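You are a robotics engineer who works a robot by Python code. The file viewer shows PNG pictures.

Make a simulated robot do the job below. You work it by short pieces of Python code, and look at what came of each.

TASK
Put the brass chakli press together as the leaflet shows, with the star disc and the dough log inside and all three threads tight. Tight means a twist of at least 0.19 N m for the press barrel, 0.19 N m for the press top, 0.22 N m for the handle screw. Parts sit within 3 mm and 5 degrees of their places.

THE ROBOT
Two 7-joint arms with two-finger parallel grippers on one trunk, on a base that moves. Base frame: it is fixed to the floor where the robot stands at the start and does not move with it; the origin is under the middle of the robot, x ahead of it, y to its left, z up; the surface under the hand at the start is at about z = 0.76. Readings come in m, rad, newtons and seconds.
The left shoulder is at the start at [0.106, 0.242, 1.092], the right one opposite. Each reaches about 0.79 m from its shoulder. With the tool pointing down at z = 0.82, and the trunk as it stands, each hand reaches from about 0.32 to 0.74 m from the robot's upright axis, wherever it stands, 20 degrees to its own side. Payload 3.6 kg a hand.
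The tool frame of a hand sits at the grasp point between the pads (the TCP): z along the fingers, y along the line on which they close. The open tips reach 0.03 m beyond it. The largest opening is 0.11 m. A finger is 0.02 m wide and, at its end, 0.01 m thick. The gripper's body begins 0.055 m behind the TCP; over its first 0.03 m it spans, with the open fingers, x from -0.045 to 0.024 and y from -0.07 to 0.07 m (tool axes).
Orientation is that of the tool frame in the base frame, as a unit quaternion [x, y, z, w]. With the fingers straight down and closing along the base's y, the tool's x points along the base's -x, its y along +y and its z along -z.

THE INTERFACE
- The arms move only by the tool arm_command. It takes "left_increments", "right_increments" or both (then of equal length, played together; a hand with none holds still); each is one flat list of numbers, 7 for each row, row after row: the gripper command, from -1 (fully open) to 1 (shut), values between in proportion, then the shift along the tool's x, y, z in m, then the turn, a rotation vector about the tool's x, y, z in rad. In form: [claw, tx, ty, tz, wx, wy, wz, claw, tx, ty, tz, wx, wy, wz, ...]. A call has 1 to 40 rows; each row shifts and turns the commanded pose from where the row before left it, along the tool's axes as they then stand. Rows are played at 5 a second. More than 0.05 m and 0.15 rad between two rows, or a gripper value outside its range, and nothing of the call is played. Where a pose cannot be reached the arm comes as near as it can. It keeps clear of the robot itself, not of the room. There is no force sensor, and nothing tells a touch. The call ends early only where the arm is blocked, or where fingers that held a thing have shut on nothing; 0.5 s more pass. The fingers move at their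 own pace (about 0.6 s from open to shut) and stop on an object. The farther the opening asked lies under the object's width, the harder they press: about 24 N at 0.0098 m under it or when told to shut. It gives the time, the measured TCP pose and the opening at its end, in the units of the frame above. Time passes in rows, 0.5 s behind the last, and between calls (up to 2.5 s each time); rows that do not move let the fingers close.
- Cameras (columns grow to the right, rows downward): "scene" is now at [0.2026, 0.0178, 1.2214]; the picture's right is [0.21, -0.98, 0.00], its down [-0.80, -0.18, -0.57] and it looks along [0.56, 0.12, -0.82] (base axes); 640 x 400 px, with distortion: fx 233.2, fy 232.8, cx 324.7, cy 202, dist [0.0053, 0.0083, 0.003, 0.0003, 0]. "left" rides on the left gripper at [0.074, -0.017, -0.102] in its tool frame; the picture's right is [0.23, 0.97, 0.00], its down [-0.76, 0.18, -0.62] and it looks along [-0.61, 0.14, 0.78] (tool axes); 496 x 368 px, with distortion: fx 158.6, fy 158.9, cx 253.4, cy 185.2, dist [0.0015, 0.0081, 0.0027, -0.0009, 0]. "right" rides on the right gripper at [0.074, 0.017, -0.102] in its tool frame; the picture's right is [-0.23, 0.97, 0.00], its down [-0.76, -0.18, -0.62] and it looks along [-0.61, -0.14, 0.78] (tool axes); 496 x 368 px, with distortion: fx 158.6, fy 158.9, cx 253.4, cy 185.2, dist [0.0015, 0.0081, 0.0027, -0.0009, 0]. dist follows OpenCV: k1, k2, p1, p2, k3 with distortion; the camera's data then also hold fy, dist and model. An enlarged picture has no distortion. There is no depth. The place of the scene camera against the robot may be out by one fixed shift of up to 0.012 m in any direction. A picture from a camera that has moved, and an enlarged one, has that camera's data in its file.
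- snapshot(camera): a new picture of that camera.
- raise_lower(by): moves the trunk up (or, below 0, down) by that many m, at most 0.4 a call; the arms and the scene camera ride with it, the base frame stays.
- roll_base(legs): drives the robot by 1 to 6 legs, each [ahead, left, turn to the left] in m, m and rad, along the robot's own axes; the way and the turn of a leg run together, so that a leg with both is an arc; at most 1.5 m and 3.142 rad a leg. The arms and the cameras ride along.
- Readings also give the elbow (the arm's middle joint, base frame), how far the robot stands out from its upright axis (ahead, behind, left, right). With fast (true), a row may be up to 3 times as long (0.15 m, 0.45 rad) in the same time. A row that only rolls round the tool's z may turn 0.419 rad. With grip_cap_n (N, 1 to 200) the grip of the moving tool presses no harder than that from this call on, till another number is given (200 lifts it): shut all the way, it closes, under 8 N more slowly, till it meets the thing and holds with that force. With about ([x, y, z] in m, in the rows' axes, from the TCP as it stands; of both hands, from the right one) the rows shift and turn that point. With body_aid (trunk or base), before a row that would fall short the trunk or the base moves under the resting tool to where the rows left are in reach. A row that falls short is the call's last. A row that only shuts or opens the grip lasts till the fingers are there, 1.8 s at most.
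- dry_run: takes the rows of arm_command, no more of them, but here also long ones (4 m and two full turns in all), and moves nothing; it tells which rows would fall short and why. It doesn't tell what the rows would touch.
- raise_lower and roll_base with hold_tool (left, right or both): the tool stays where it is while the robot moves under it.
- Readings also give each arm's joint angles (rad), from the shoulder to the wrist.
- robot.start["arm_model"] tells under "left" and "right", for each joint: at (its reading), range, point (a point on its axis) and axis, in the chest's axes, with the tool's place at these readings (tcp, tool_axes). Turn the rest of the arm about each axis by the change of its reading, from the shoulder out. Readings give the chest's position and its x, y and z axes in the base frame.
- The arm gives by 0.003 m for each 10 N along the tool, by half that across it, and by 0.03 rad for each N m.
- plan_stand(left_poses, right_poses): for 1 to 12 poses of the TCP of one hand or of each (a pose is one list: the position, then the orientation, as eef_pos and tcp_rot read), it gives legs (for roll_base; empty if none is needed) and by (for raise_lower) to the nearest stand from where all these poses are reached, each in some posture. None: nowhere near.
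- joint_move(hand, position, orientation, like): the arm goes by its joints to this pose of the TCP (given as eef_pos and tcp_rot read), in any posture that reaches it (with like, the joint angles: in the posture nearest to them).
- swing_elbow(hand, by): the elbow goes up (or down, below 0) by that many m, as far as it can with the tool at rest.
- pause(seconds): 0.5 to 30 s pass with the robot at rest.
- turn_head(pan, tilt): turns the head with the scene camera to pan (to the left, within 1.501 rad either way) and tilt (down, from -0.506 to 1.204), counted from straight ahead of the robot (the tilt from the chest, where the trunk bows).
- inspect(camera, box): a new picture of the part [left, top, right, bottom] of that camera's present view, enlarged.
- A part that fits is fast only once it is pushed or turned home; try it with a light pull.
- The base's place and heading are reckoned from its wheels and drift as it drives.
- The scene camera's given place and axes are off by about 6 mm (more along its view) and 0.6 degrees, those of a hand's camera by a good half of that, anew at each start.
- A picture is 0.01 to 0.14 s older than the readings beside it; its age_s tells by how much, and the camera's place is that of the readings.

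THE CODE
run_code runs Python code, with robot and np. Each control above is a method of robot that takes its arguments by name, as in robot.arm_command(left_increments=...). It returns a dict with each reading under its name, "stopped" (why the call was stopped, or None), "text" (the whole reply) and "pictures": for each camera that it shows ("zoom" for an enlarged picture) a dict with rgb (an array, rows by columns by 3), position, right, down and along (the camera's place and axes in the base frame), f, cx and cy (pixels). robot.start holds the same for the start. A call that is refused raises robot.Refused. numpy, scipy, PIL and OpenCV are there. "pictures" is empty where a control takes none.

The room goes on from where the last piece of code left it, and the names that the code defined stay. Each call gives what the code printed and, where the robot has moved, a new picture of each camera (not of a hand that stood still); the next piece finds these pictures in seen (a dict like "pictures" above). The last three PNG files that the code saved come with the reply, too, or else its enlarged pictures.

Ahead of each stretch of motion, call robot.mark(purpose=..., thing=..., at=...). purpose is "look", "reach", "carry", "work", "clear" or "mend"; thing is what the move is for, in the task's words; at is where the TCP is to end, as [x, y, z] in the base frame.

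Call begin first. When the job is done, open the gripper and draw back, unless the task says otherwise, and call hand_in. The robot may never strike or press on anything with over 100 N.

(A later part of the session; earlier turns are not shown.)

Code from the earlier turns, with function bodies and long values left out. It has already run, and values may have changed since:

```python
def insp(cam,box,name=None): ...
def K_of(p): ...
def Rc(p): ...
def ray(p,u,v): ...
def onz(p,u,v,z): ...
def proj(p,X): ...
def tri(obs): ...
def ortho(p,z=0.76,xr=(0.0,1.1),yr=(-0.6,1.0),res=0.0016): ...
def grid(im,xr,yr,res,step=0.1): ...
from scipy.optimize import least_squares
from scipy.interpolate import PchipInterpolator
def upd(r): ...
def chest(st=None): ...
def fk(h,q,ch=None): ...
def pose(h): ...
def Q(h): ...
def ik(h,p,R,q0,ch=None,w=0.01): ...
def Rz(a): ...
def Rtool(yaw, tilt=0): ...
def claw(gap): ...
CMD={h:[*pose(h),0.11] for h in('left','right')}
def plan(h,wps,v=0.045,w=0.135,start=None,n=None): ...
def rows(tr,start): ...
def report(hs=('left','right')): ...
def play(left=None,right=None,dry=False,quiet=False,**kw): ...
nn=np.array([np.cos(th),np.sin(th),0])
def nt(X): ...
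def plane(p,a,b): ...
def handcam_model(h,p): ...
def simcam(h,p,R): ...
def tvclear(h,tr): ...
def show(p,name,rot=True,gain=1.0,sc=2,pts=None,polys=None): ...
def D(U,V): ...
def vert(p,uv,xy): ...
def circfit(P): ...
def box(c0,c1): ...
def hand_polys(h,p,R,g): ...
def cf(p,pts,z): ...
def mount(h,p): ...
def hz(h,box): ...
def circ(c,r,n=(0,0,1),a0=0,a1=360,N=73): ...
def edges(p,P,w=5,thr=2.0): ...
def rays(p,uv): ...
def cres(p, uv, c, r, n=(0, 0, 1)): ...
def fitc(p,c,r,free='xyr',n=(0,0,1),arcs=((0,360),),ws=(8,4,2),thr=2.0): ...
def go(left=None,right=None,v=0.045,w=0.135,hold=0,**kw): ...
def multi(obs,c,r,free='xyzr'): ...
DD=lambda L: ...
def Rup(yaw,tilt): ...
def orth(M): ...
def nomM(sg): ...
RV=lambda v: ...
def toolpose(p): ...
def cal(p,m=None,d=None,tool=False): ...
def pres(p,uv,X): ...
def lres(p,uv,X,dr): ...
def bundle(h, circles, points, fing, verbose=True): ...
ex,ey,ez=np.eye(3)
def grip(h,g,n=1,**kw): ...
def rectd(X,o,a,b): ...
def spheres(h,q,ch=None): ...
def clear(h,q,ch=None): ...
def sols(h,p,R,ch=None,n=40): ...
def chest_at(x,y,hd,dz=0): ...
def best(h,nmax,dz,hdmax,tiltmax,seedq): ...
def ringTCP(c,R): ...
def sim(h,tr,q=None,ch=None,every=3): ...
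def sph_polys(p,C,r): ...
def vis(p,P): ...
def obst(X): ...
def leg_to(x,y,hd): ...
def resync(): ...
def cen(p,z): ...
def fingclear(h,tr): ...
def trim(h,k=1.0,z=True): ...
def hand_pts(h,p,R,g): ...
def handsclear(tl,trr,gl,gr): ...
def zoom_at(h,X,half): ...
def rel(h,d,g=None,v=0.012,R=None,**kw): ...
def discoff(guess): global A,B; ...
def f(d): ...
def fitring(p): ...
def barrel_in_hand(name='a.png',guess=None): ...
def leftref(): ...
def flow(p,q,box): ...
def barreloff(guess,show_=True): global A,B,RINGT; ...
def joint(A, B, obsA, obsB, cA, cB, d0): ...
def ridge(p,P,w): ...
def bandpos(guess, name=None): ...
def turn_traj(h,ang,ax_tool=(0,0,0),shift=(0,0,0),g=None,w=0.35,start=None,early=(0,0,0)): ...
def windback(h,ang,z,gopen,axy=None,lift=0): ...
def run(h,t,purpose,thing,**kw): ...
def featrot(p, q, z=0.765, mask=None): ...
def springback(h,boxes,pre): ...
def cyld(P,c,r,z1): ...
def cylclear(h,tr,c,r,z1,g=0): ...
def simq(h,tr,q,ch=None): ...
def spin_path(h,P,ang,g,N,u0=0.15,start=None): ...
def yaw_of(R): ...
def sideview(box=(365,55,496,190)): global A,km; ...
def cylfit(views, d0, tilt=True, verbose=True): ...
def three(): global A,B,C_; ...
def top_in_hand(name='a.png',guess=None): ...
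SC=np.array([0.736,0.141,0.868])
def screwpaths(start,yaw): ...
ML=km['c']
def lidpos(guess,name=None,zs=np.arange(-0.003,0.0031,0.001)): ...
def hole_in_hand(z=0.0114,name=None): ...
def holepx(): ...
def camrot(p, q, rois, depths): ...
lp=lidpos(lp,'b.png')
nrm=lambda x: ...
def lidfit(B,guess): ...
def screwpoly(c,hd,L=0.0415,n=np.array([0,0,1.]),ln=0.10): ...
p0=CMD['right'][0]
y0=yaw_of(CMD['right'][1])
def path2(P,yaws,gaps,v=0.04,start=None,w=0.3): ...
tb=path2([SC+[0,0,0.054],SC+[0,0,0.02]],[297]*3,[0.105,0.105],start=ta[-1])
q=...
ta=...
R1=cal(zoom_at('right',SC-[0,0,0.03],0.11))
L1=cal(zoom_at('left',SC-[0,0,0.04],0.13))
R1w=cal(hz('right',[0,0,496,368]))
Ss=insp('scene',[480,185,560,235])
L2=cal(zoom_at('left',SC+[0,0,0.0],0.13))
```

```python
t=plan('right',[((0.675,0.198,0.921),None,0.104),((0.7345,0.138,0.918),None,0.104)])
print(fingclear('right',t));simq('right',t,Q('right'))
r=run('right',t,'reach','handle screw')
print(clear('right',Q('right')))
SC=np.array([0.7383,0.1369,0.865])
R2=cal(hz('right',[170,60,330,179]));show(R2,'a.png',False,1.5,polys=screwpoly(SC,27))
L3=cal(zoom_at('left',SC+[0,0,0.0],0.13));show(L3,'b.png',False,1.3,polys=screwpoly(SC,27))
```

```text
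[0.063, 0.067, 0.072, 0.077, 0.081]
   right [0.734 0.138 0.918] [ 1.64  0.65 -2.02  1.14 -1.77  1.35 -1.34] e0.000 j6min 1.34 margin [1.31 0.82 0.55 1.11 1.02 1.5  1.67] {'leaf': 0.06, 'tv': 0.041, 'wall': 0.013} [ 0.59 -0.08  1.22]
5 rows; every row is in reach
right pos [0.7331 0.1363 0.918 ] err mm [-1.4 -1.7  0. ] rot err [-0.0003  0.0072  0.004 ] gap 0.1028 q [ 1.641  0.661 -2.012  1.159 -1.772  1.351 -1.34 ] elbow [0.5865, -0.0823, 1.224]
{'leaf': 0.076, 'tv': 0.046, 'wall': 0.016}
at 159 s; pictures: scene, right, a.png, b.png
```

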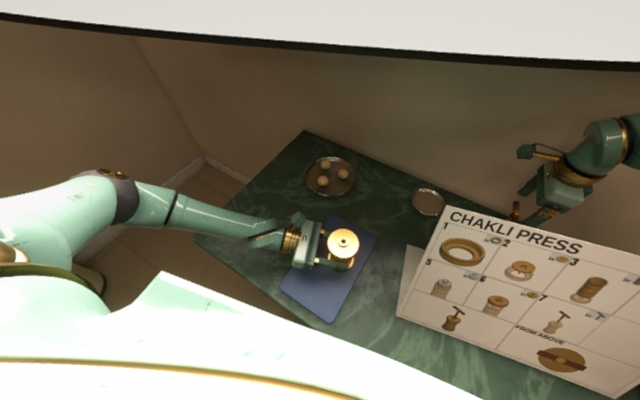

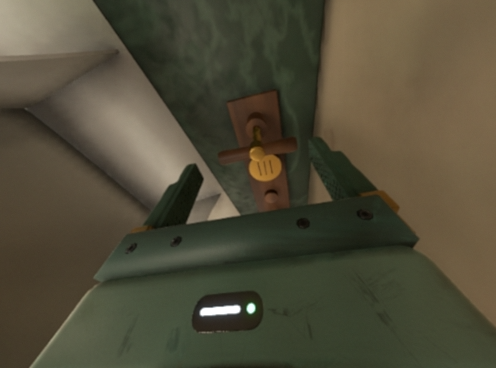

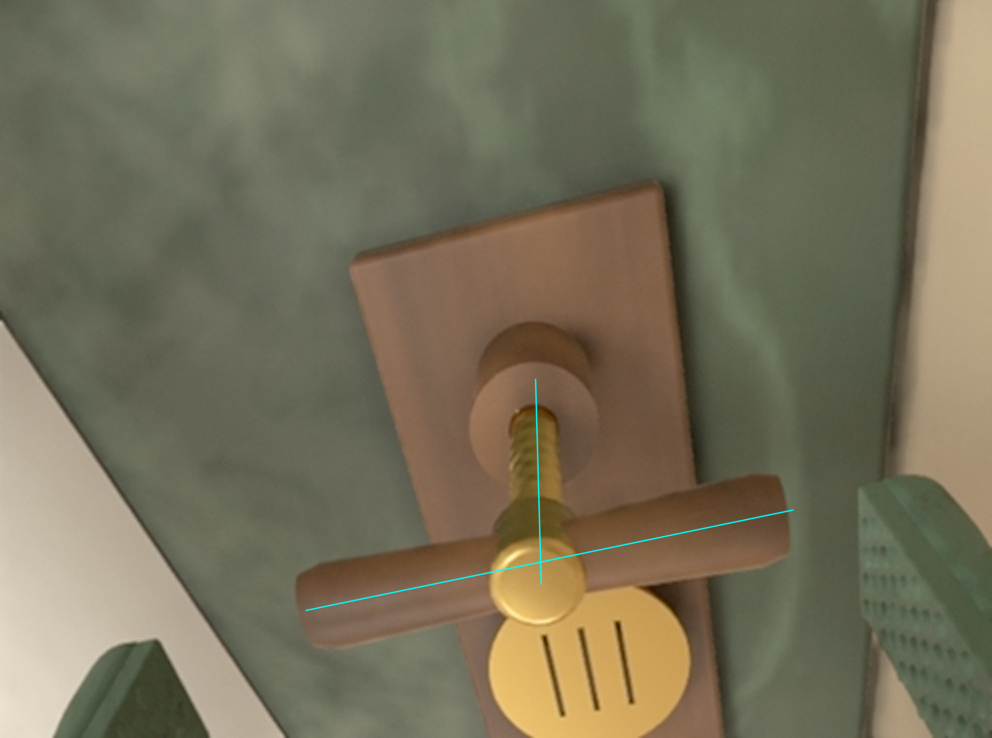

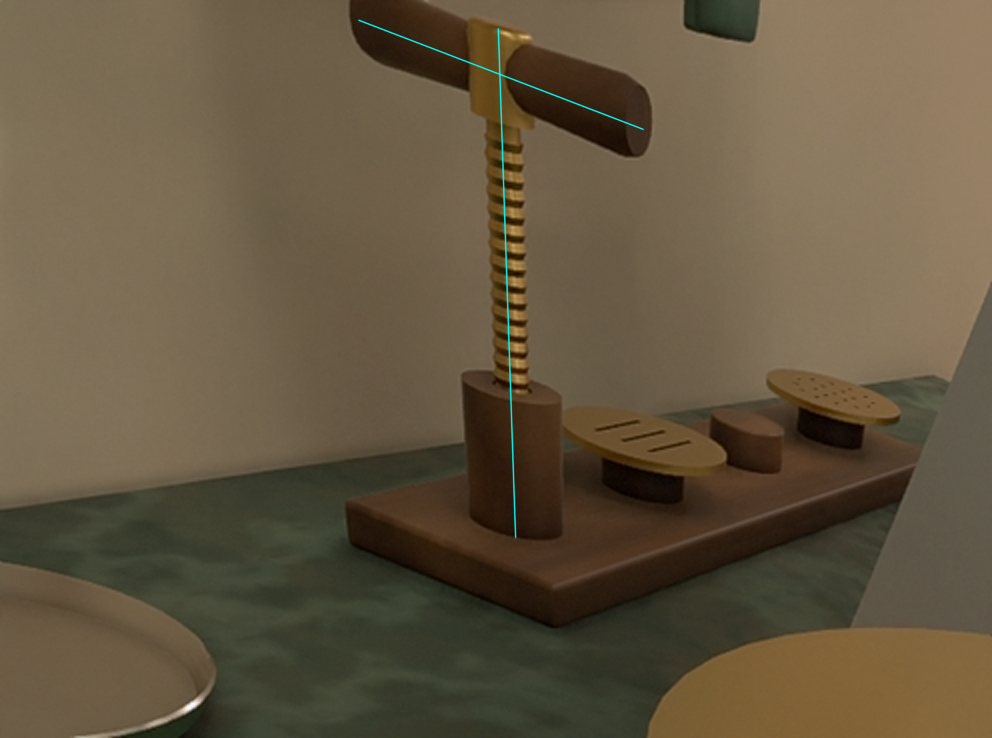

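```python
hub=tri([(R2,*D(537,581)),(L3,*D(500,26))]);print('hub top',hub)
e1=tri([(R2,*D(304,605)),(L3,*D(638,119))]);e2=tri([(R2,*D(785,515)),(L3,*D(362,12))]);print(e1,e2)
sk=tri([(R2,*D(534,426)),(L3,*D(512,387))]);print('socket',sk)
zb=(e1[0][2]+e2[0][2])/2
a=onz(R2,*D(324,604),zb);b=onz(R2,*D(757,520),zb);print(zb,np.degrees(np.arctan2(*(b-a)[1::-1])),np.linalg.norm(e1[0]-e2[0]),(e1[0]+e2[0])/2)
print(yaw_of(pose('right')[1]))
# where the left camera sees the right finger's tip, against its reading
a,R=pose('right');tips=[a+R@np.array([sx*0.01,-(0.0515+dy),0.03]) for sx in(-1,1) for dy in(0,0.01)];print((proj(L3,np.array(tips))+.5)*2)
```

```text
hub top (array([0.7374, 0.1371, 0.8734]), [np.float64(0.0003302588917513498), np.float64(0.00033025889175147523)])
(array([0.7011, 0.1198, 0.8666]), [np.float64(9.250660746796097e-05), np.float64(9.250660746788957e-05)]) (array([0.7738, 0.1552, 0.8667]), [np.float64(1.0889625003037768e-05), np.float64(1.0889625002980267e-05)])
socket (array([0.7373, 0.1373, 0.8021]), [np.float64(0.00046522403786883787), np.float64(0.00046522403786872034)])
0.866616209245941 26.27641074194575 0.08084475086779888 [0.7375 0.1375 0.8666]
-62.77281839967201
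[[718.6308  16.101 ]
 [755.2408  29.4313]
 [678.0679   9.2936]
 [716.0965  23.1577]]
at 159 s; pictures: none, as the robot has not moved
```

```python
SC=np.array([0.7372,0.1377,0.8685])
t=plan('right',[((0.7375,0.138,0.903),Rtool(-64),None),((0.7375,0.138,0.877),None,0.098)],v=0.02)
r=run('right',t,'reach','handle screw')
R3=cal(hz('right',[170,90,330,209]));show(R3,'a.png',False,1.5,polys=screwpoly(SC,26.2))
L4=cal(zoom_at('left',SC+[0,0,0.0],0.13));show(L4,'b.png',False,1.3)
```

```text
4 rows; every row is in reach
right pos [0.7403 0.1376 0.8768] err mm [ 2.8 -0.4 -0.2] rot err [-0.0011 -0.0017  0.007 ] gap 0.0979 q [ 1.539  0.602 -1.997  1.03  -1.758  1.281 -1.351] elbow [0.5825, -0.0708, 1.1981]
at 160 s; pictures: scene, right, a.png, b.png
```

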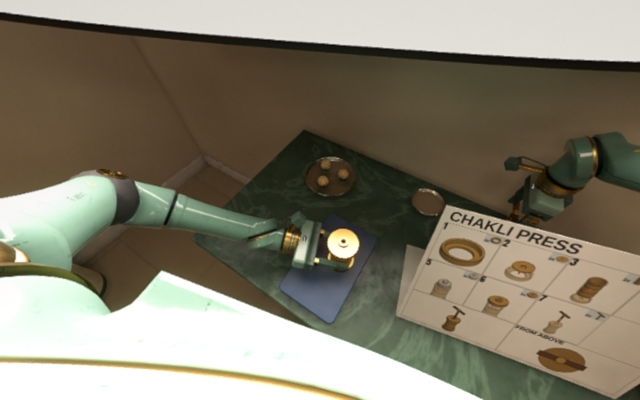

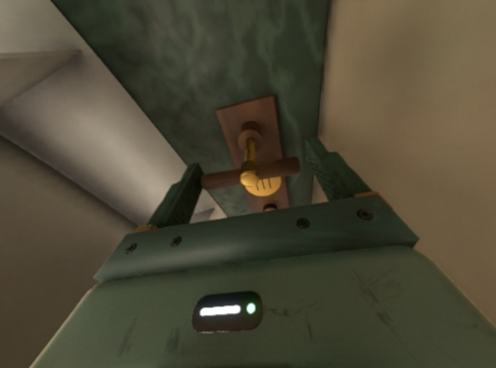

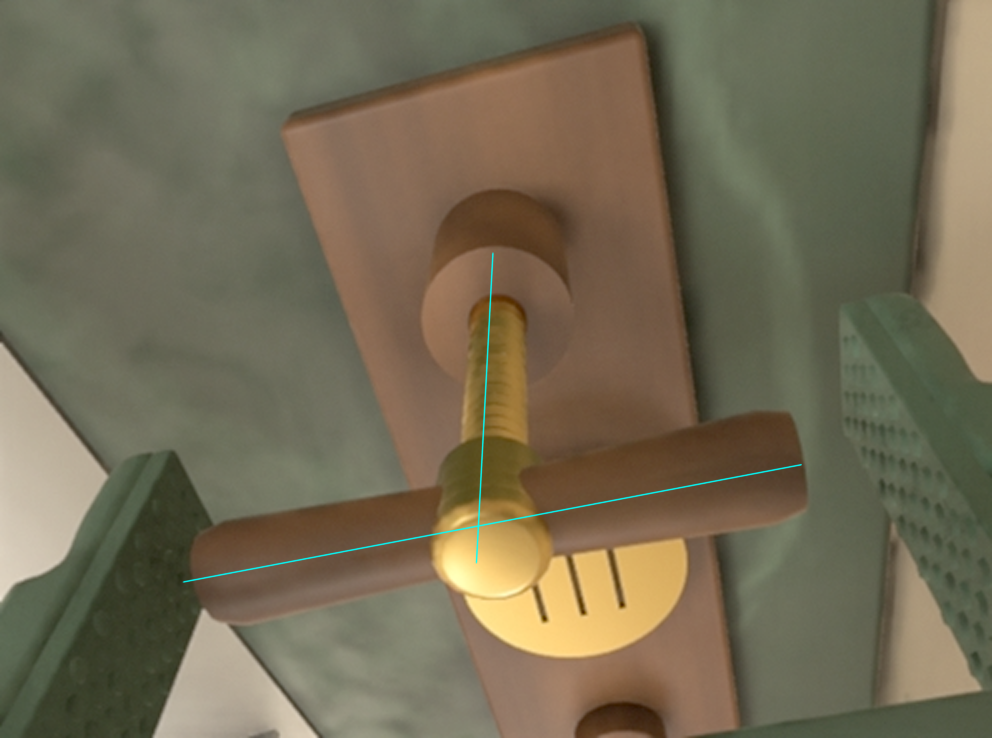

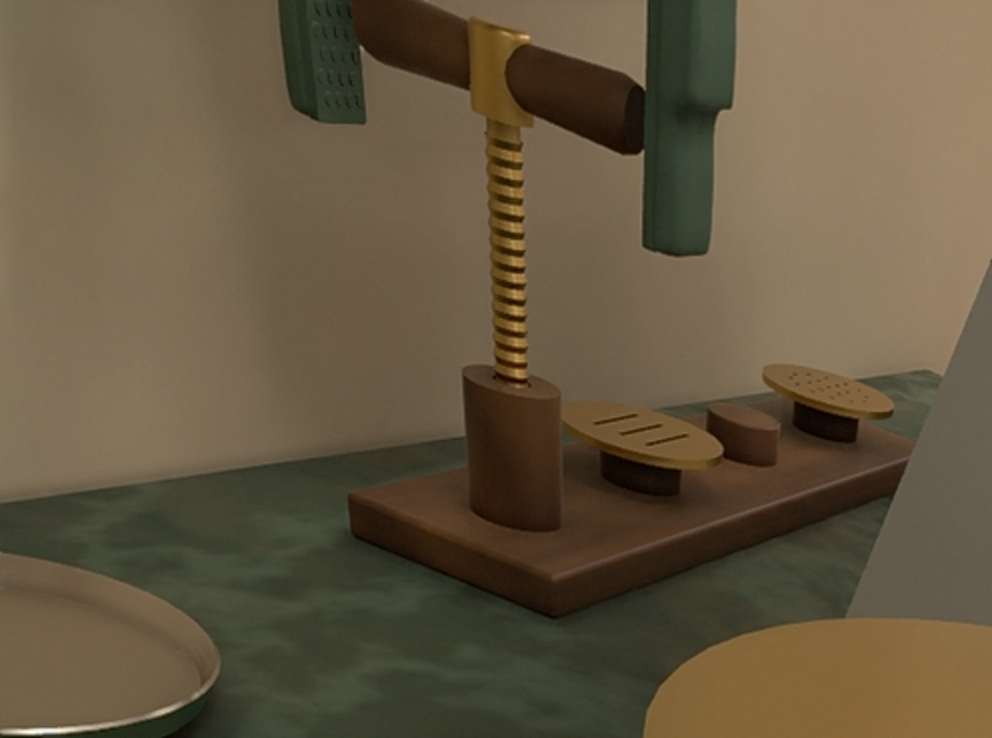

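```python
T3=cal(R3,tool=True)
for z in(0.008,0.009,0.010,0.011):
    a=onz(T3,*D(198,578),z);b=onz(T3,*D(801,462),z);print(z,a,b,np.linalg.norm(a-b),(a+b)/2,onz(T3,*D(492,550),z-0.0075),onz(T3,*D(497,319),z+0.0645))
print(tri([(R3,*D(492,550)),(R2,*D(537,581))]),tri([(R3,*D(497,319)),(R2,*D(534,426))]))
a,R=pose('right');tips=[a+R@np.array([sx*0.01,sy*(0.049+dy),0.03]) for sy in(-1,1) for sx in(-1,1) for dy in(0,0.01)];print((proj(L4,np.array(tips))+.5)*2)
print(tri([(R3,*D(492,550)),(L4,*D(500,27))]))
```

```text
0.008 [ 0.0008 -0.0429  0.008 ] [0.0007 0.0383 0.008 ] 0.08116444141248194 [ 0.0008 -0.0023  0.008 ] [ 0.0016 -0.0012  0.0005] [ 0.001  -0.0019  0.0725]
0.009 [ 0.0001 -0.0435  0.009 ] [0.0001 0.0384 0.009 ] 0.08193014950350448 [ 0.0001 -0.0025  0.009 ] [ 0.0009 -0.0014  0.0015] [ 0.0006 -0.002   0.0735]
0.01 [-0.0005 -0.0441  0.01  ] [-0.0006  0.0386  0.01  ] 0.08269585759452702 [-0.0006 -0.0027  0.01  ] [ 0.0002 -0.0016  0.0025] [ 0.0002 -0.0021  0.0745]
0.011 [-0.0012 -0.0446  0.011 ] [-0.0012  0.0388  0.011 ] 0.08346156568554958 [-0.0012 -0.0029  0.011 ] [-0.0005 -0.0017  0.0035] [-0.0002 -0.0022  0.0755]
(array([0.7386, 0.1363, 0.8713]), [np.float64(0.0008056917504177844), np.float64(0.0008056917504179104)]) (array([0.7384, 0.1366, 0.7989]), [np.float64(0.0005660835924531838), np.float64(0.0005660835924530768)])
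[[677.1036 231.6937]
 [709.4697 244.4223]
 [638.5078 233.6432]
 [671.9909 246.8469]
 [366.6553 109.6036]
 [335.6487  97.4096]
 [317.5973 107.0965]
 [285.5708  94.4673]]
(array([0.739 , 0.137 , 0.8732]), [np.float64(0.0005606779228658409), np.float64(0.0005606779228657078)])
at 160 s; pictures: none, as the robot has not moved
```

```python
p,R,g=CMD['right'];p1=p+R@np.array([0.0003,-0.0017,0])
robot.mark(purpose='reach',thing='handle screw',at=[float(x) for x in p1])
r=play(right=[(p1,R,0.089)])
R4=cal(hz('right',[170,90,330,209]));T4=cal(R4,tool=True);show(T4,'a.png',False,1.5,polys=[np.array([[0,-0.0405,0.009],[0,0.0405,0.009]]),np.array([[0,0,0.0015],[0,0,0.0735]]),circ((0,0,0.0015),0.0075),circ((0,0,0.0735),0.014)])
```

```text
right pos [0.7384 0.1364 0.8779] err mm [ 2.5595 -1.1244  0.9   ] rot err [-0.0011 -0.0017  0.007 ] gap 0.0886 q [ 1.543  0.609 -1.998  1.047 -1.763  1.279 -1.342] elbow [0.5827, -0.0728, 1.1961]
at 161 s; pictures: scene, right, a.png
```

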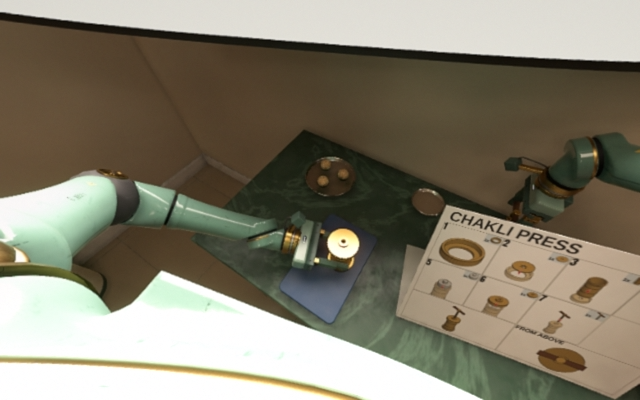

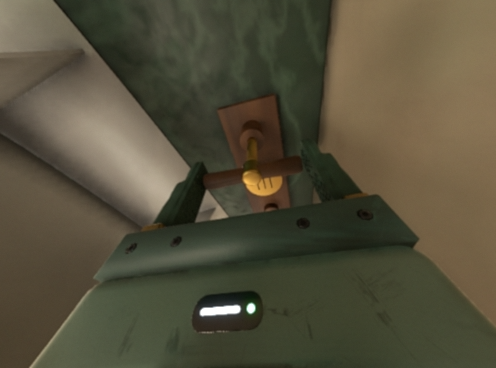

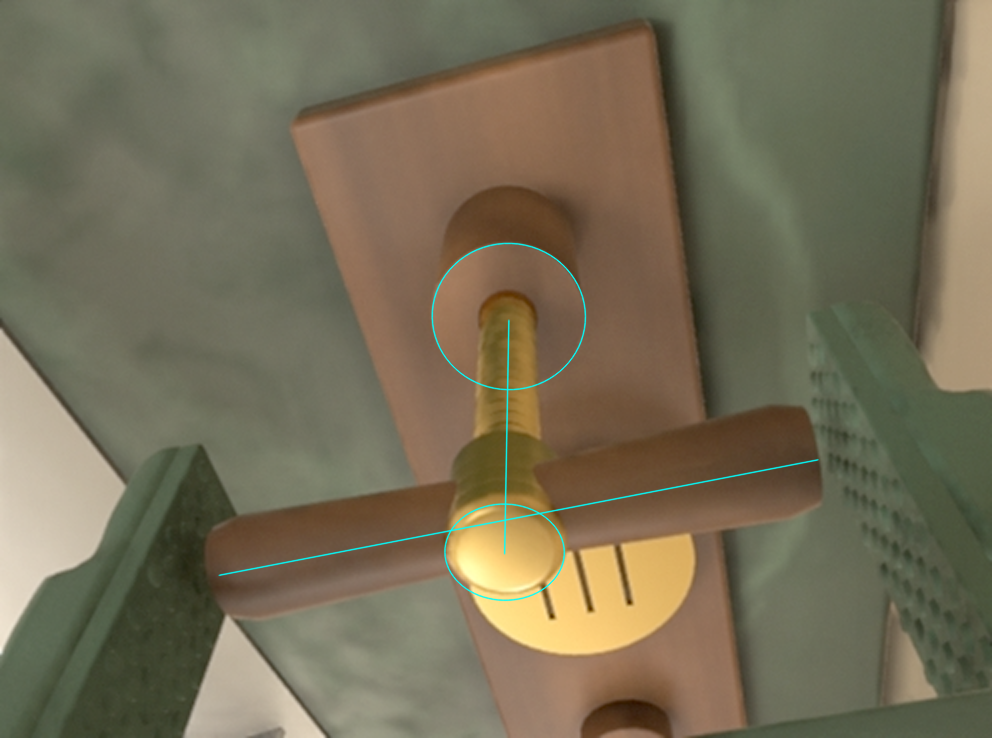

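```python
r=grip('right',0.0,grip_cap_n=200)
p,R,g=CMD['right']
t=plan('right',[(p+[0.001,0,0.046],None,None)],v=0.012)
simq('right',t,Q('right'))
r=run('right',t,'carry','handle screw')
R5=cal(hz('right',[170,90,330,209]));T5=cal(R5,tool=True);show(T5,'a.png',False,1.5,polys=[np.array([[0,-0.0405,0.009],[0,0.0405,0.009]]),np.array([[0,0,0.0015],[0,0,0.105]]),circ((0,0,0.0015),0.0075)])
L5=cal(zoom_at('left',SC+[0,0,0.0],0.13));show(L5,'b.png',False,1.3)
```

```text
right pos [0.7373 0.1377 0.876 ] err mm [ 1.4595  0.1756 -1.    ] rot err [-0.0055 -0.0013  0.0043] gap 0.0796 q [ 1.541  0.606 -1.997  1.042 -1.761  1.283 -1.344] elbow [0.583, -0.07, 1.1967]
   right [0.737 0.138 0.923] [ 1.65  0.65 -2.01  1.14 -1.77  1.36 -1.33] e0.000 j6min 1.29 margin [1.32 1.02 0.56 1.03 1.09 1.5  1.67] {'leaf': 0.078, 'tv': 0.041, 'wall': 0.011} [ 0.59 -0.08  1.23]
5 rows; every row is in reach
right pos [0.7385 0.138  0.9216] err mm [ 1.6595  0.4756 -1.4   ] rot err [-0.0045  0.0004  0.0043] gap 0.0796 q [ 1.646  0.649 -2.009  1.134 -1.775  1.365 -1.34 ] elbow [0.5832, -0.0813, 1.2238]
at 163 s; pictures: scene, right, a.png, b.png
```

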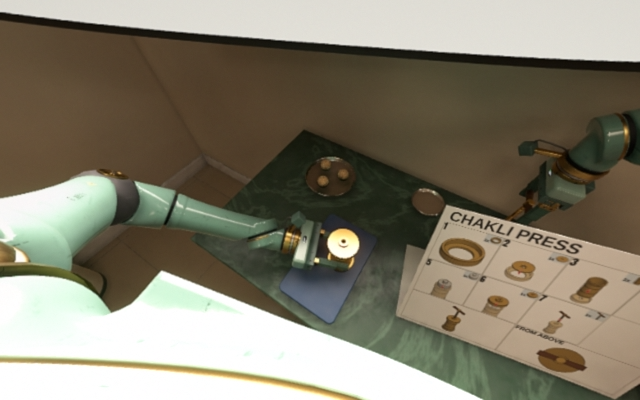

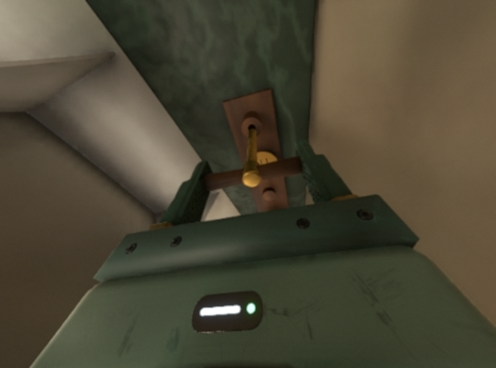

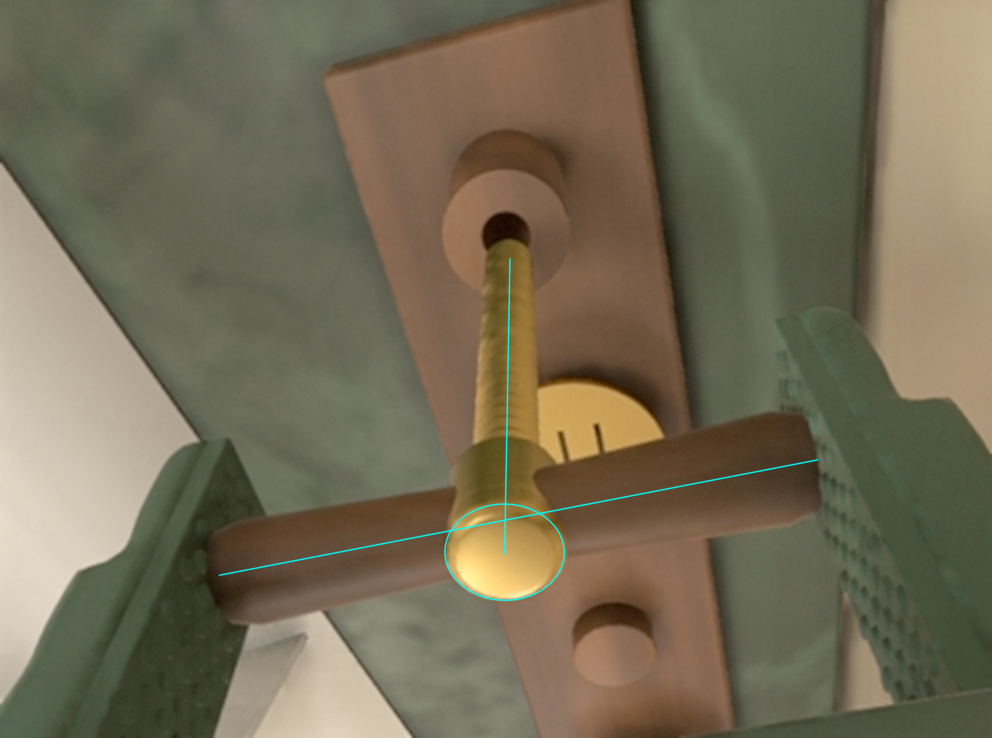

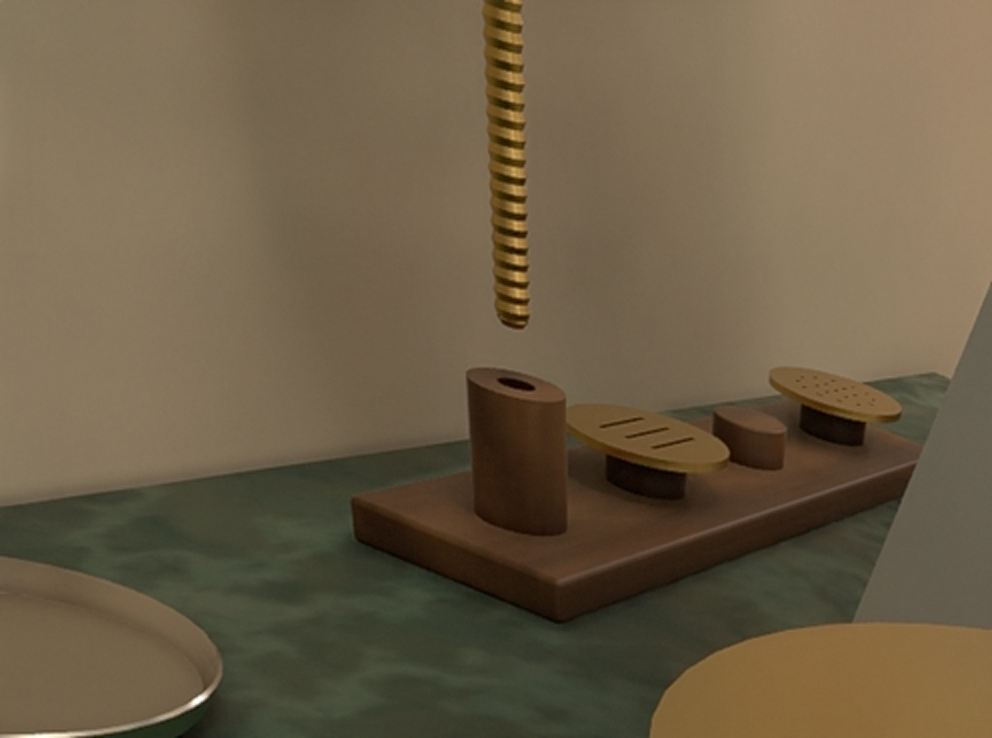

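```python
AX=np.array([0.3302,0.3172])
tb=path2([(0.675,0.198,0.924),(0.575,0.30,0.925),(0.47,0.345,0.948),(0.385,0.33,1.007),np.r_[AX,1.008]],[-64,-64,-62,-20,40,72],[0]*5,v=0.04,w=0.3)
q=Q('right')
for p,R,g in tb:
    q,e=ik('right',p,R,q);S=p+np.outer(np.linspace(0,0.107,8),R[:,2])
    print(p.round(3),round(yaw_of(R)),q.round(2),'%.3f'%e,fk('right',q)[2][3].round(2),clear('right',q),fingclear('right',[(p,R,0.08)]),'%.3f %.3f'%(obst(S)['leaf'].min(),cyld(S,AX,0.036,0.885)))
play(right=tb,dry=True)
ts=turn_traj('right',2*np.pi,shift=(0,0,-0.012),start=tb[-1]);simq('right',ts,q)
play(right=tb+ts,dry=True);
```

```text
[0.723 0.151 0.923] -64 [ 1.65  0.64 -2.01  1.18 -1.79  1.36 -1.27] 0.000 [ 0.59 -0.08  1.23] {'leaf': 0.076, 'tv': 0.041, 'wall': 0.018} [0.079] 0.134 0.391
[0.696 0.177 0.924] -64 [ 1.66  0.59 -2.    1.24 -1.82  1.36 -1.16] 0.000 [ 0.58 -0.06  1.23] {'leaf': 0.07, 'tv': 0.041, 'wall': 0.033} [0.073] 0.128 0.355
[0.669 0.204 0.924] -64 [ 1.66  0.54 -2.    1.29 -1.84  1.36 -1.06] 0.000 [ 0.58 -0.05  1.23] {'leaf': 0.064, 'tv': 0.04, 'wall': 0.046} [0.068] 0.123 0.321
[0.643 0.234 0.924] -64 [ 1.65  0.47 -1.99  1.29 -1.85  1.37 -0.98] 0.000 [ 0.58 -0.03  1.23] {'leaf': 0.061, 'tv': 0.039, 'wall': 0.058} [0.064] 0.120 0.288
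[0.617 0.263 0.924] -63 [ 1.65  0.38 -1.98  1.28 -1.86  1.38 -0.92] 0.000 [ 0.57 -0.    1.23] {'leaf': 0.058, 'tv': 0.038, 'wall': 0.07} [0.061] 0.118 0.256
[0.59  0.289 0.925] -63 [ 1.64  0.31 -1.97  1.27 -1.87  1.39 -0.87] 0.000 [0.56 0.02 1.22] {'leaf': 0.051, 'tv': 0.038, 'wall': 0.084} [0.055] 0.122 0.226
[0.56  0.309 0.926] -60 [ 1.64  0.24 -1.96  1.28 -1.88  1.39 -0.84] 0.000 [0.55 0.04 1.22] {'leaf': 0.043, 'tv': 0.038, 'wall': 0.105} [0.044] 0.131 0.193
[0.523 0.329 0.932] -47 [ 1.66  0.17 -1.97  1.31 -1.88  1.4  -0.97] 0.000 [0.54 0.06 1.23] {'leaf': 0.041, 'tv': 0.036, 'wall': 0.132} [0.043] 0.142 0.158
[0.488 0.342 0.942] -30 [ 1.69  0.11 -1.97  1.35 -1.86  1.4  -1.18] 0.000 [0.53 0.08 1.24] {'leaf': 0.045, 'tv': 0.036, 'wall': 0.166} [0.051] 0.140 0.124
[0.459 0.345 0.953] -14 [ 1.72  0.08 -1.98  1.42 -1.85  1.4  -1.37] 0.000 [0.53 0.08 1.25] {'leaf': 0.048, 'tv': 0.041, 'wall': 0.2} [0.05] 0.136 0.096
[0.435 0.342 0.973] 2 [ 1.78  0.07 -1.97  1.51 -1.83  1.41 -1.57] 0.000 [0.52 0.09 1.27] {'leaf': 0.054, 'tv': 0.047, 'wall': 0.234} [0.051] 0.132 0.072
[0.414 0.337 0.994] 19 [ 1.83  0.06 -1.96  1.58 -1.81  1.42 -1.8 ] 0.000 [0.52 0.09 1.28] {'leaf': 0.064, 'tv': 0.06, 'wall': 0.244} [0.062] 0.132 0.050
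[0.391 0.331 1.006] 36 [ 1.87  0.05 -1.95  1.65 -1.79  1.42 -2.02] 0.000 [0.52 0.09 1.3 ] {'leaf': 0.077, 'tv': 0.077, 'wall': 0.251} [0.078] 0.138 0.030
[0.365 0.326 1.008] 52 [ 1.89  0.01 -1.94  1.71 -1.79  1.4  -2.21] 0.000 [0.51 0.1  1.3 ] {'leaf': 0.09, 'tv': 0.099, 'wall': 0.259} [0.091] 0.149 0.016
[0.342 0.32  1.008] 65 [ 1.9  -0.02 -1.94  1.76 -1.79  1.38 -2.36] 0.000 [0.5  0.1  1.31] {'leaf': 0.104, 'tv': 0.119, 'wall': 0.263} [0.102] 0.158 0.016
[0.33  0.317 1.008] 72 [ 1.91 -0.03 -1.94  1.78 -1.79  1.38 -2.43] 0.000 [0.5  0.11 1.31] {'leaf': 0.112, 'tv': 0.129, 'wall': 0.265} [0.108] 0.163 0.016
16 rows; every row is in reach
   right [0.33  0.317 0.996] [ 1.21 -0.01 -1.27  1.65 -2.86  2.46  3.  ] e0.174 j6min 1.39 margin [1.07 0.37 0.64 0.74 0.   0.41 0.  ] {'leaf': 0.061, 'tv': 0.097, 'wall': 0.253} [0.48 0.09 1.11]
35 rows; right hand would fall short: row 34, 35 (row 34: joint 5, 7 at its end (1 is at the shoulder); short by 0.003 m and 0.07 rad; another posture of the arm reaches the last pose; with body_aid the robot looks for a place from which the rows are in reach)
at 163 s; pictures: scene
```

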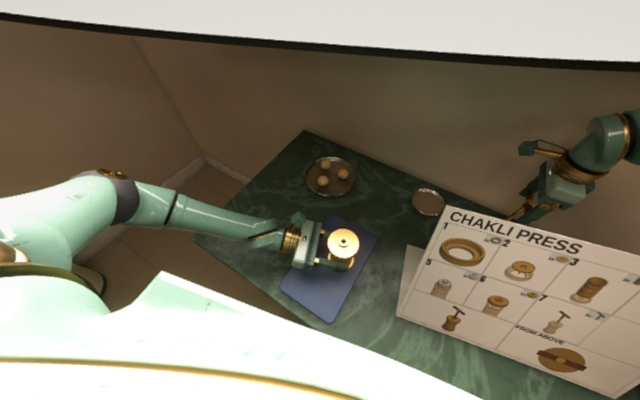

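```python
for Y in(85,92,100):
    tb=path2([(0.675,0.198,0.924),(0.575,0.303,0.925),(0.47,0.348,0.948),(0.385,0.33,1.007),np.r_[AX,1.008]],[-64,-64,-62,-15,52,Y],[0]*5,v=0.04,w=0.3)
    q=simq('right',tb,Q('right'))
    ts=turn_traj('right',2*np.pi,shift=(0,0,-0.012),start=tb[-1]);q=simq('right',ts,q)
    tw=turn_traj('right',-2*np.pi,shift=(0,0,-0.008),start=ts[-1]);q=simq('right',tw,q)
    play(right=tb+ts,dry=True)
```

```text
right [0.33  0.317 1.008] [ 1.92 -0.04 -1.94  1.78 -1.78  1.37 -2.66] e0.000 j6min 1.36 margin [1.05 0.36 0.56 0.74 0.99 1.45 0.35] {'leaf': 0.043, 'tv': 0.035, 'wall': 0.018} [0.5  0.11 1.31]
   right [0.33  0.317 0.996] [ 1.22  0.01 -1.33  1.75 -2.86  2.38  3.  ] e0.029 j6min 1.38 margin [1.06 0.37 0.63 0.74 0.   0.48 0.  ] {'leaf': 0.062, 'tv': 0.111, 'wall': 0.253} [0.49 0.09 1.12]
   right [0.33  0.317 0.988] [ 1.85 -0.04 -1.95  1.76 -1.84  1.37 -2.64] e0.000 j6min 1.37 margin [1.11 0.36 0.61 0.74 0.03 0.53 0.11] {'leaf': 0.063, 'tv': 0.117, 'wall': 0.254} [0.5  0.11 1.29]
36 rows; every row is in reach
   right [0.33  0.317 1.008] [ 1.92 -0.04 -1.95  1.78 -1.77  1.36 -2.78] e0.000 j6min 1.36 margin [1.05 0.36 0.56 0.74 0.99 1.45 0.23] {'leaf': 0.043, 'tv': 0.035, 'wall': 0.018} [0.5  0.11 1.31]
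   right [0.33  0.317 0.996] [ 1.26  0.02 -1.37  1.77 -2.78  2.3   2.99] e0.000 j6min 1.37 margin [1.06 0.36 0.62 0.74 0.08 0.57 0.02] {'leaf': 0.067, 'tv': 0.111, 'wall': 0.253} [0.5  0.09 1.13]
   right [0.33  0.317 0.988] [ 1.87 -0.05 -1.97  1.76 -1.82  1.34 -2.76] e0.000 j6min 1.34 margin [1.1  0.35 0.6  0.74 0.13 0.61 0.15] {'leaf': 0.07, 'tv': 0.117, 'wall': 0.254} [0.5  0.11 1.3 ]
36 rows; every row is in reach
   right [0.33  0.317 1.008] [ 1.93 -0.04 -1.95  1.78 -1.76  1.35 -2.91] e0.000 j6min 1.35 margin [1.04 0.36 0.56 0.74 0.99 1.45 0.09] {'leaf': 0.043, 'tv': 0.035, 'wall': 0.018} [0.5  0.11 1.31]
   right [0.33  0.317 0.996] [ 1.28  0.02 -1.39  1.77 -2.75  2.27  2.87] e0.000 j6min 1.36 margin [1.05 0.36 0.62 0.74 0.11 0.6  0.13] {'leaf': 0.069, 'tv': 0.112, 'wall': 0.253} [0.5  0.09 1.13]
   right [0.33  0.317 0.988] [ 1.88 -0.05 -1.97  1.76 -1.81  1.34 -2.9 ] e0.000 j6min 1.34 margin [1.09 0.35 0.59 0.74 0.16 0.64 0.11] {'leaf': 0.073, 'tv': 0.117, 'wall': 0.254} [0.5  0.11 1.3 ]
37 rows; every row is in reach
at 163 s; pictures: scene
```

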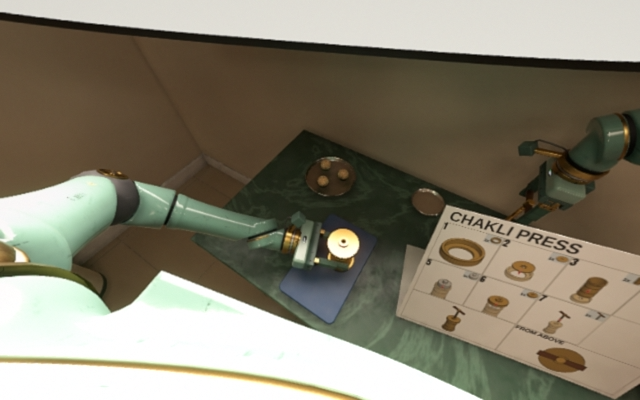

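```python
tb=path2([(0.675,0.198,0.924),(0.575,0.303,0.925),(0.47,0.348,0.948),(0.385,0.33,1.007),np.r_[AX,1.007]],[-64,-64,-62,-15,52,96],[0]*5,v=0.04,w=0.27)
r=run('right',tb,'carry','handle screw',fast=True)
AXL=ML+lp
axl=[np.array([AXL+[0,0,0.008],AXL+[0,0,0.06]])]
L6=cal(hz('left',[215,0,375,119]));show(L6,'b.png',False,1.3,polys=axl)
R6=cal(hz('right',[220,110,284,158]));T6=cal(R6,tool=True);show(T6,'a.png',False,1.3,polys=[np.array([[0,0,0.0015],[0,0,0.106]]),circ((0,0,0.106),0.005)])
S6=insp('scene',[300,190,406,256]);show(S6,'c.png',False,1.2)
```

```text
19 rows; every row is in reach
right pos [0.3311 0.3173 1.0063] err mm [ 0.9  0.1 -0.7] rot err [-0.0058  0.0025  0.    ] gap 0.0796 q [ 1.93  -0.045 -1.957  1.772 -1.751  1.347 -2.854] elbow [0.4942, 0.1082, 1.3121]
at 167 s; pictures: scene, right, b.png, a.png, c.png
```

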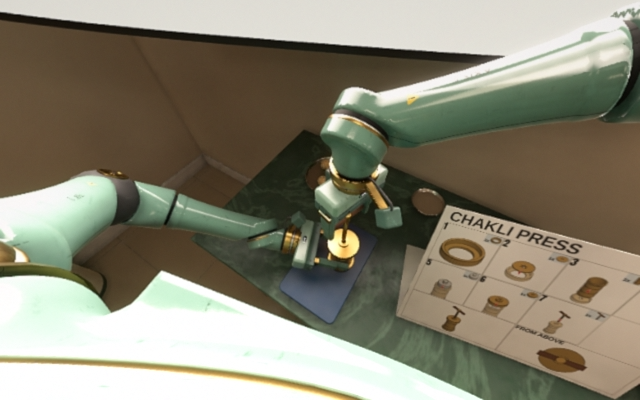

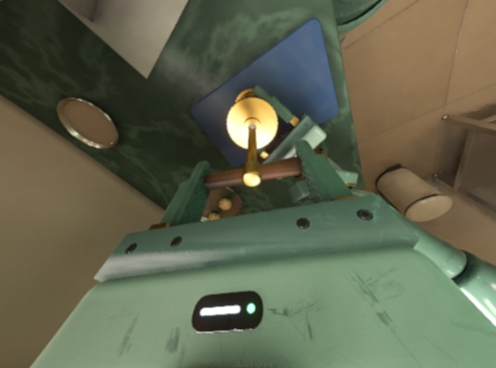

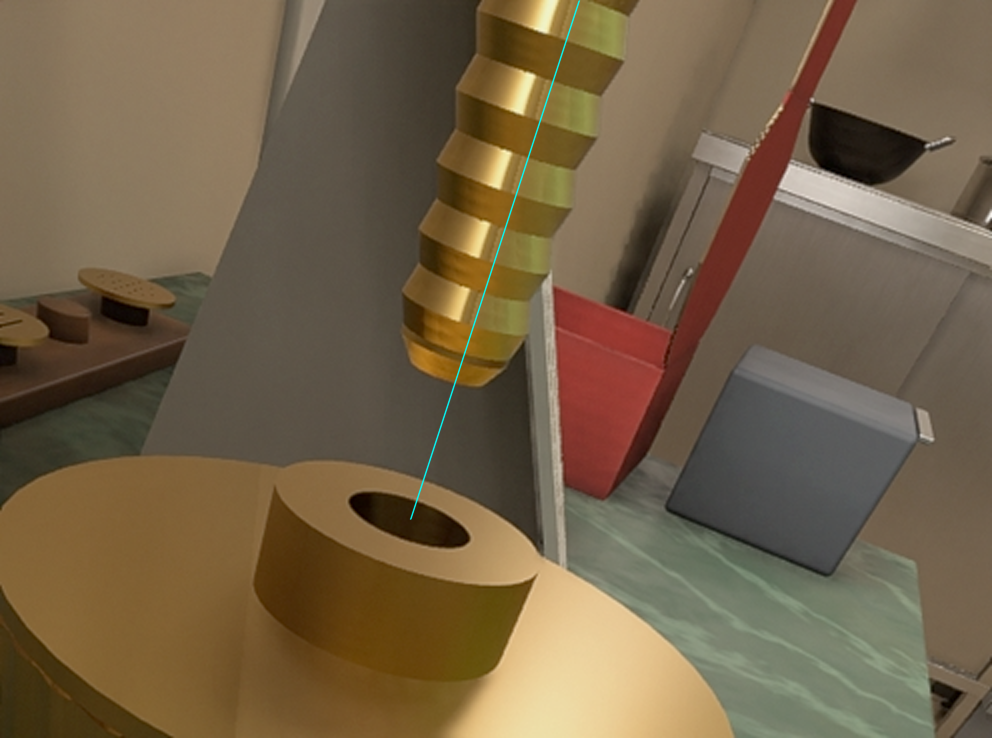

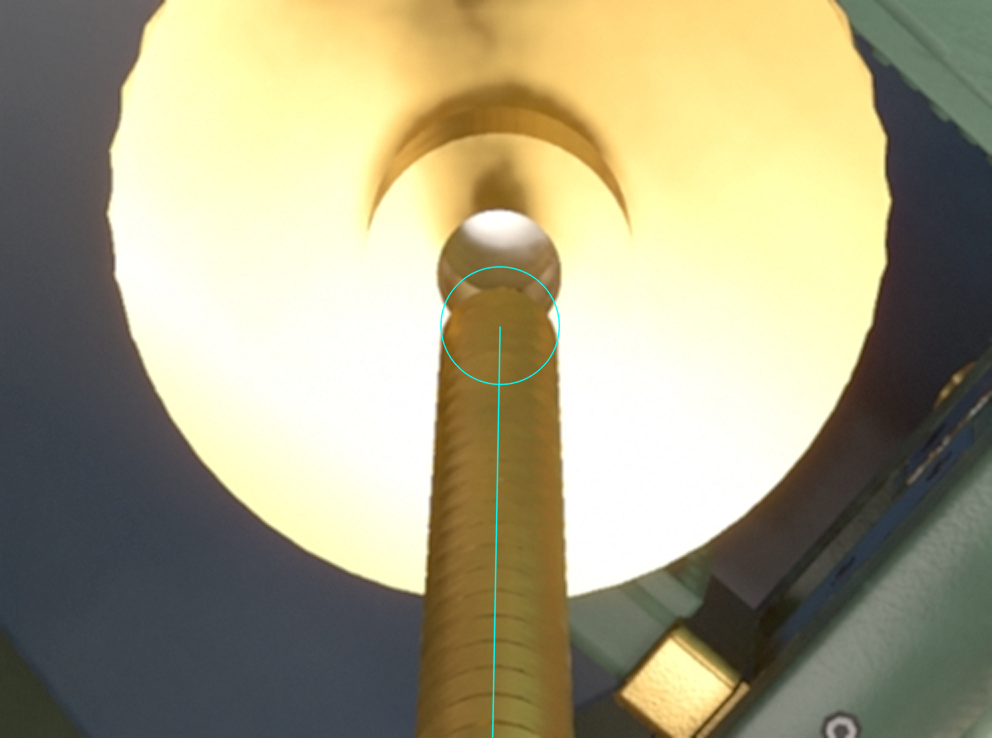

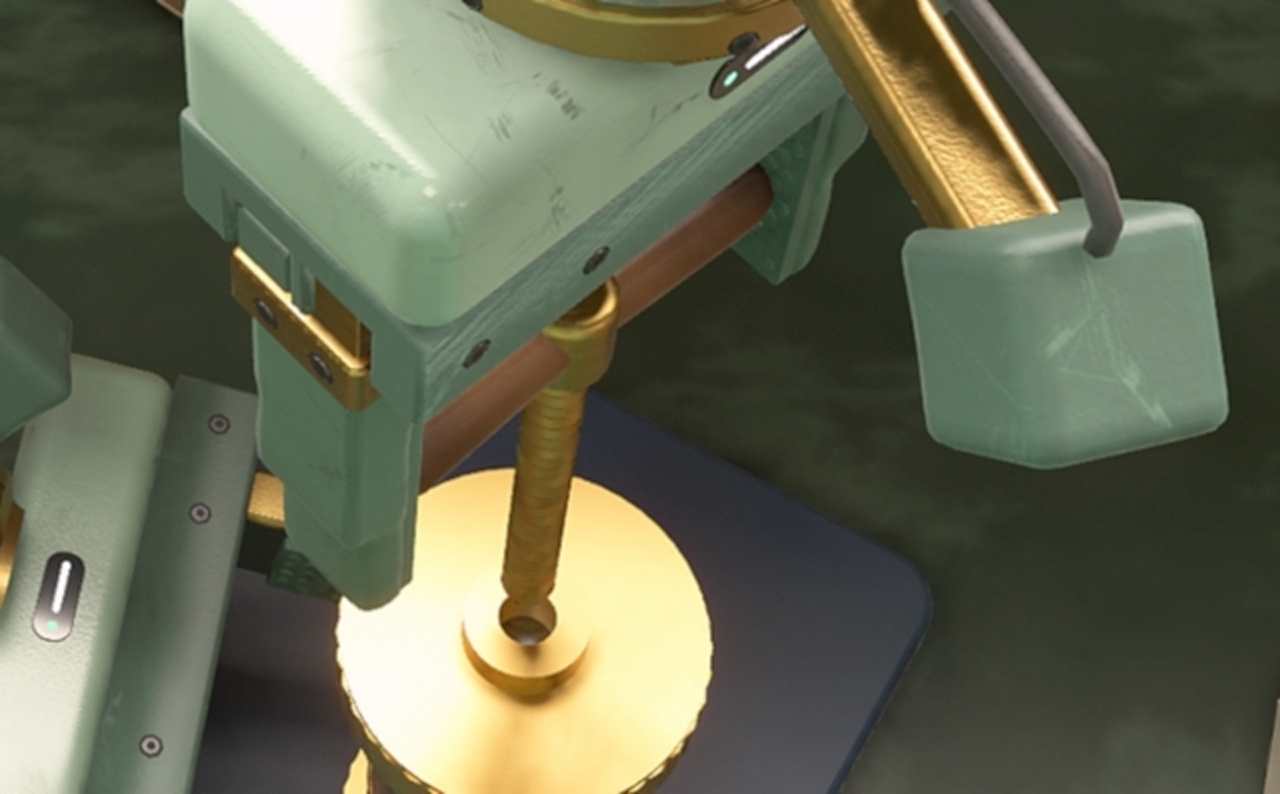

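```python
def shaftfit(views,zh=0.8915):
    def f(x):
        n=np.array([x[2],x[3],1.]);n/=np.linalg.norm(n);out=[]
        for p,hole,pts,w in views:
            H=onz(p,*D(*hole),zh);out.append(lres(p,DD(pts),H+[x[0],x[1],0],n)*1000*w)
        return np.concatenate(out)
    s=least_squares(f,np.zeros(4),x_scale=[0.001,0.001,0.01,0.01]);print('offset mm',s.x[:2]*1000,'lean deg',np.degrees(s.x[2:]),s.fun.round(2));return s.x
x=shaftfit([(L6,(409.5,519),[(465.5,315),(485,250),(505.5,184),(527,113),(550,37)],1),(R6,(499.5,272),[(499,340),(496.5,590),(495.5,730)],1),(S6,(528,620),[(529.5,570),(554,400)],0.5)])
H=onz(L6,*D(409.5,519),0.8915);r_=ray(L6,*D(452,369));o=L6['position'];s=((H-o)[:2]@r_[:2])/(r_[:2]@r_[:2]);print('tip over boss',(o+s*r_-H)*1000)
zz=[]
for U in[(465.5,315),(485,250),(505.5,184),(527,113),(550,37)]:
    r_=ray(L6,*D(*U));s=((H-o)[:2]@r_[:2])/(r_[:2]@r_[:2]);zz.append((o+s*r_-H)[2]*1000)
print(zz)
```

```text
offset mm [0.0185 0.9721] lean deg [0.1563 1.0613] [-0.04 -0.01 -0.02 -0.    0.02 -0.08 -0.03  0.02  0.14 -0.01]
tip over boss [ 0.3696  0.2666 10.4745]
[np.float64(13.744696072124697), np.float64(17.467195988503548), np.float64(20.978935689619725), np.float64(24.466561675710487), np.float64(27.91331295902455)]
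at 167 s; pictures: none, as the robot has not moved
```

```python
a,R=pose('right')
for zt in(0.102,0.1035,0.105):
    hc=fitc(T6,onz(T6,*D(499.5,271),zt+0.0105),0.0053,'xy',arcs=((-100,110),),ws=(4,2))
    top=onz(T6,*D(500,287),zt-0.0033);d=T6['position'][:2]/np.linalg.norm(T6['position'][:2]);tc=top[:2]-d*0.005
    print(zt,hc['txt'],tc,'tip-hole base',(R@np.r_[tc-hc['c'][:2],0])*1000, a+R@hc['c'])
print(lres(T6,DD([(441,346),(557,346)]),np.zeros(3),ez))
```

```text
0.102 c [0.0022 0.0004 0.1125] r 0.00530 inl 69/69 rms 0.036 [0.0008 0.0002] tip-hole base [ 0.0776  1.4321 -0.0085] [0.3306 0.3144 0.8938]
0.1035 c [0.0018 0.0003 0.114 ] r 0.00530 inl 69/69 rms 0.049 [0.0003 0.    ] tip-hole base [ 0.0784  1.4929 -0.0089] [0.3307 0.3149 0.8923]
0.105 c [0.0013 0.0002 0.1155] r 0.00530 inl 70/70 rms 0.071 [-0.0002 -0.0001] tip-hole base [ 0.0827  1.5492 -0.0092] [0.3308 0.3153 0.8908]
[ 0.0048 -0.0048]
at 167 s; pictures: none, as the robot has not moved
```

```python
p,R,g=CMD['right']
t=plan('right',[(p+[0,-0.0016,-0.006],None,None),(p+[0,-0.0016,-0.0125],None,None)],v=0.005)
r=run('right',t,'carry','handle screw')
def looks():
    global L6,R6,T6,S6
    L6=cal(hz('left',[215,0,375,119]));show(L6,'b.png',False,1.3,polys=axl)
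    R6=cal(hz('right',[185,100,325,204]));T6=cal(R6,tool=True);show(T6,'a.png',False,1.1,polys=[np.array([[0,0,0.0015],[0,0,0.1035]]),circ((0,0,0.0015),0.0075),np.array([[0,-0.0405,0.009],[0,0.0405,0.009]])])
    S6=insp('scene',[300,190,406,256]);show(S6,'c.png',False,1.2,sc=1)
def hts(Us):
    H=onz(L6,*D(*Us[0]),0.8915);o=L6['position'];zz=[]
    for U in Us[1:]:
        r_=ray(L6,*D(*U));s=((H-o)[:2]@r_[:2])/(r_[:2]@r_[:2]);zz.append(((o+s*r_-H)*1000).round(2))
    return np.array(zz)
looks()
```

```text
4 rows; every row is in reach
right pos [0.3331 0.3163 0.9955] err mm [2.9 0.7 1. ] rot err [-0.0059  0.0054  0.    ] gap 0.0795 q [ 1.908 -0.045 -1.976  1.772 -1.766  1.328 -2.84 ] elbow [0.4961, 0.1104, 1.3062]
at 168 s; pictures: scene, right, b.png, a.png, c.png
```

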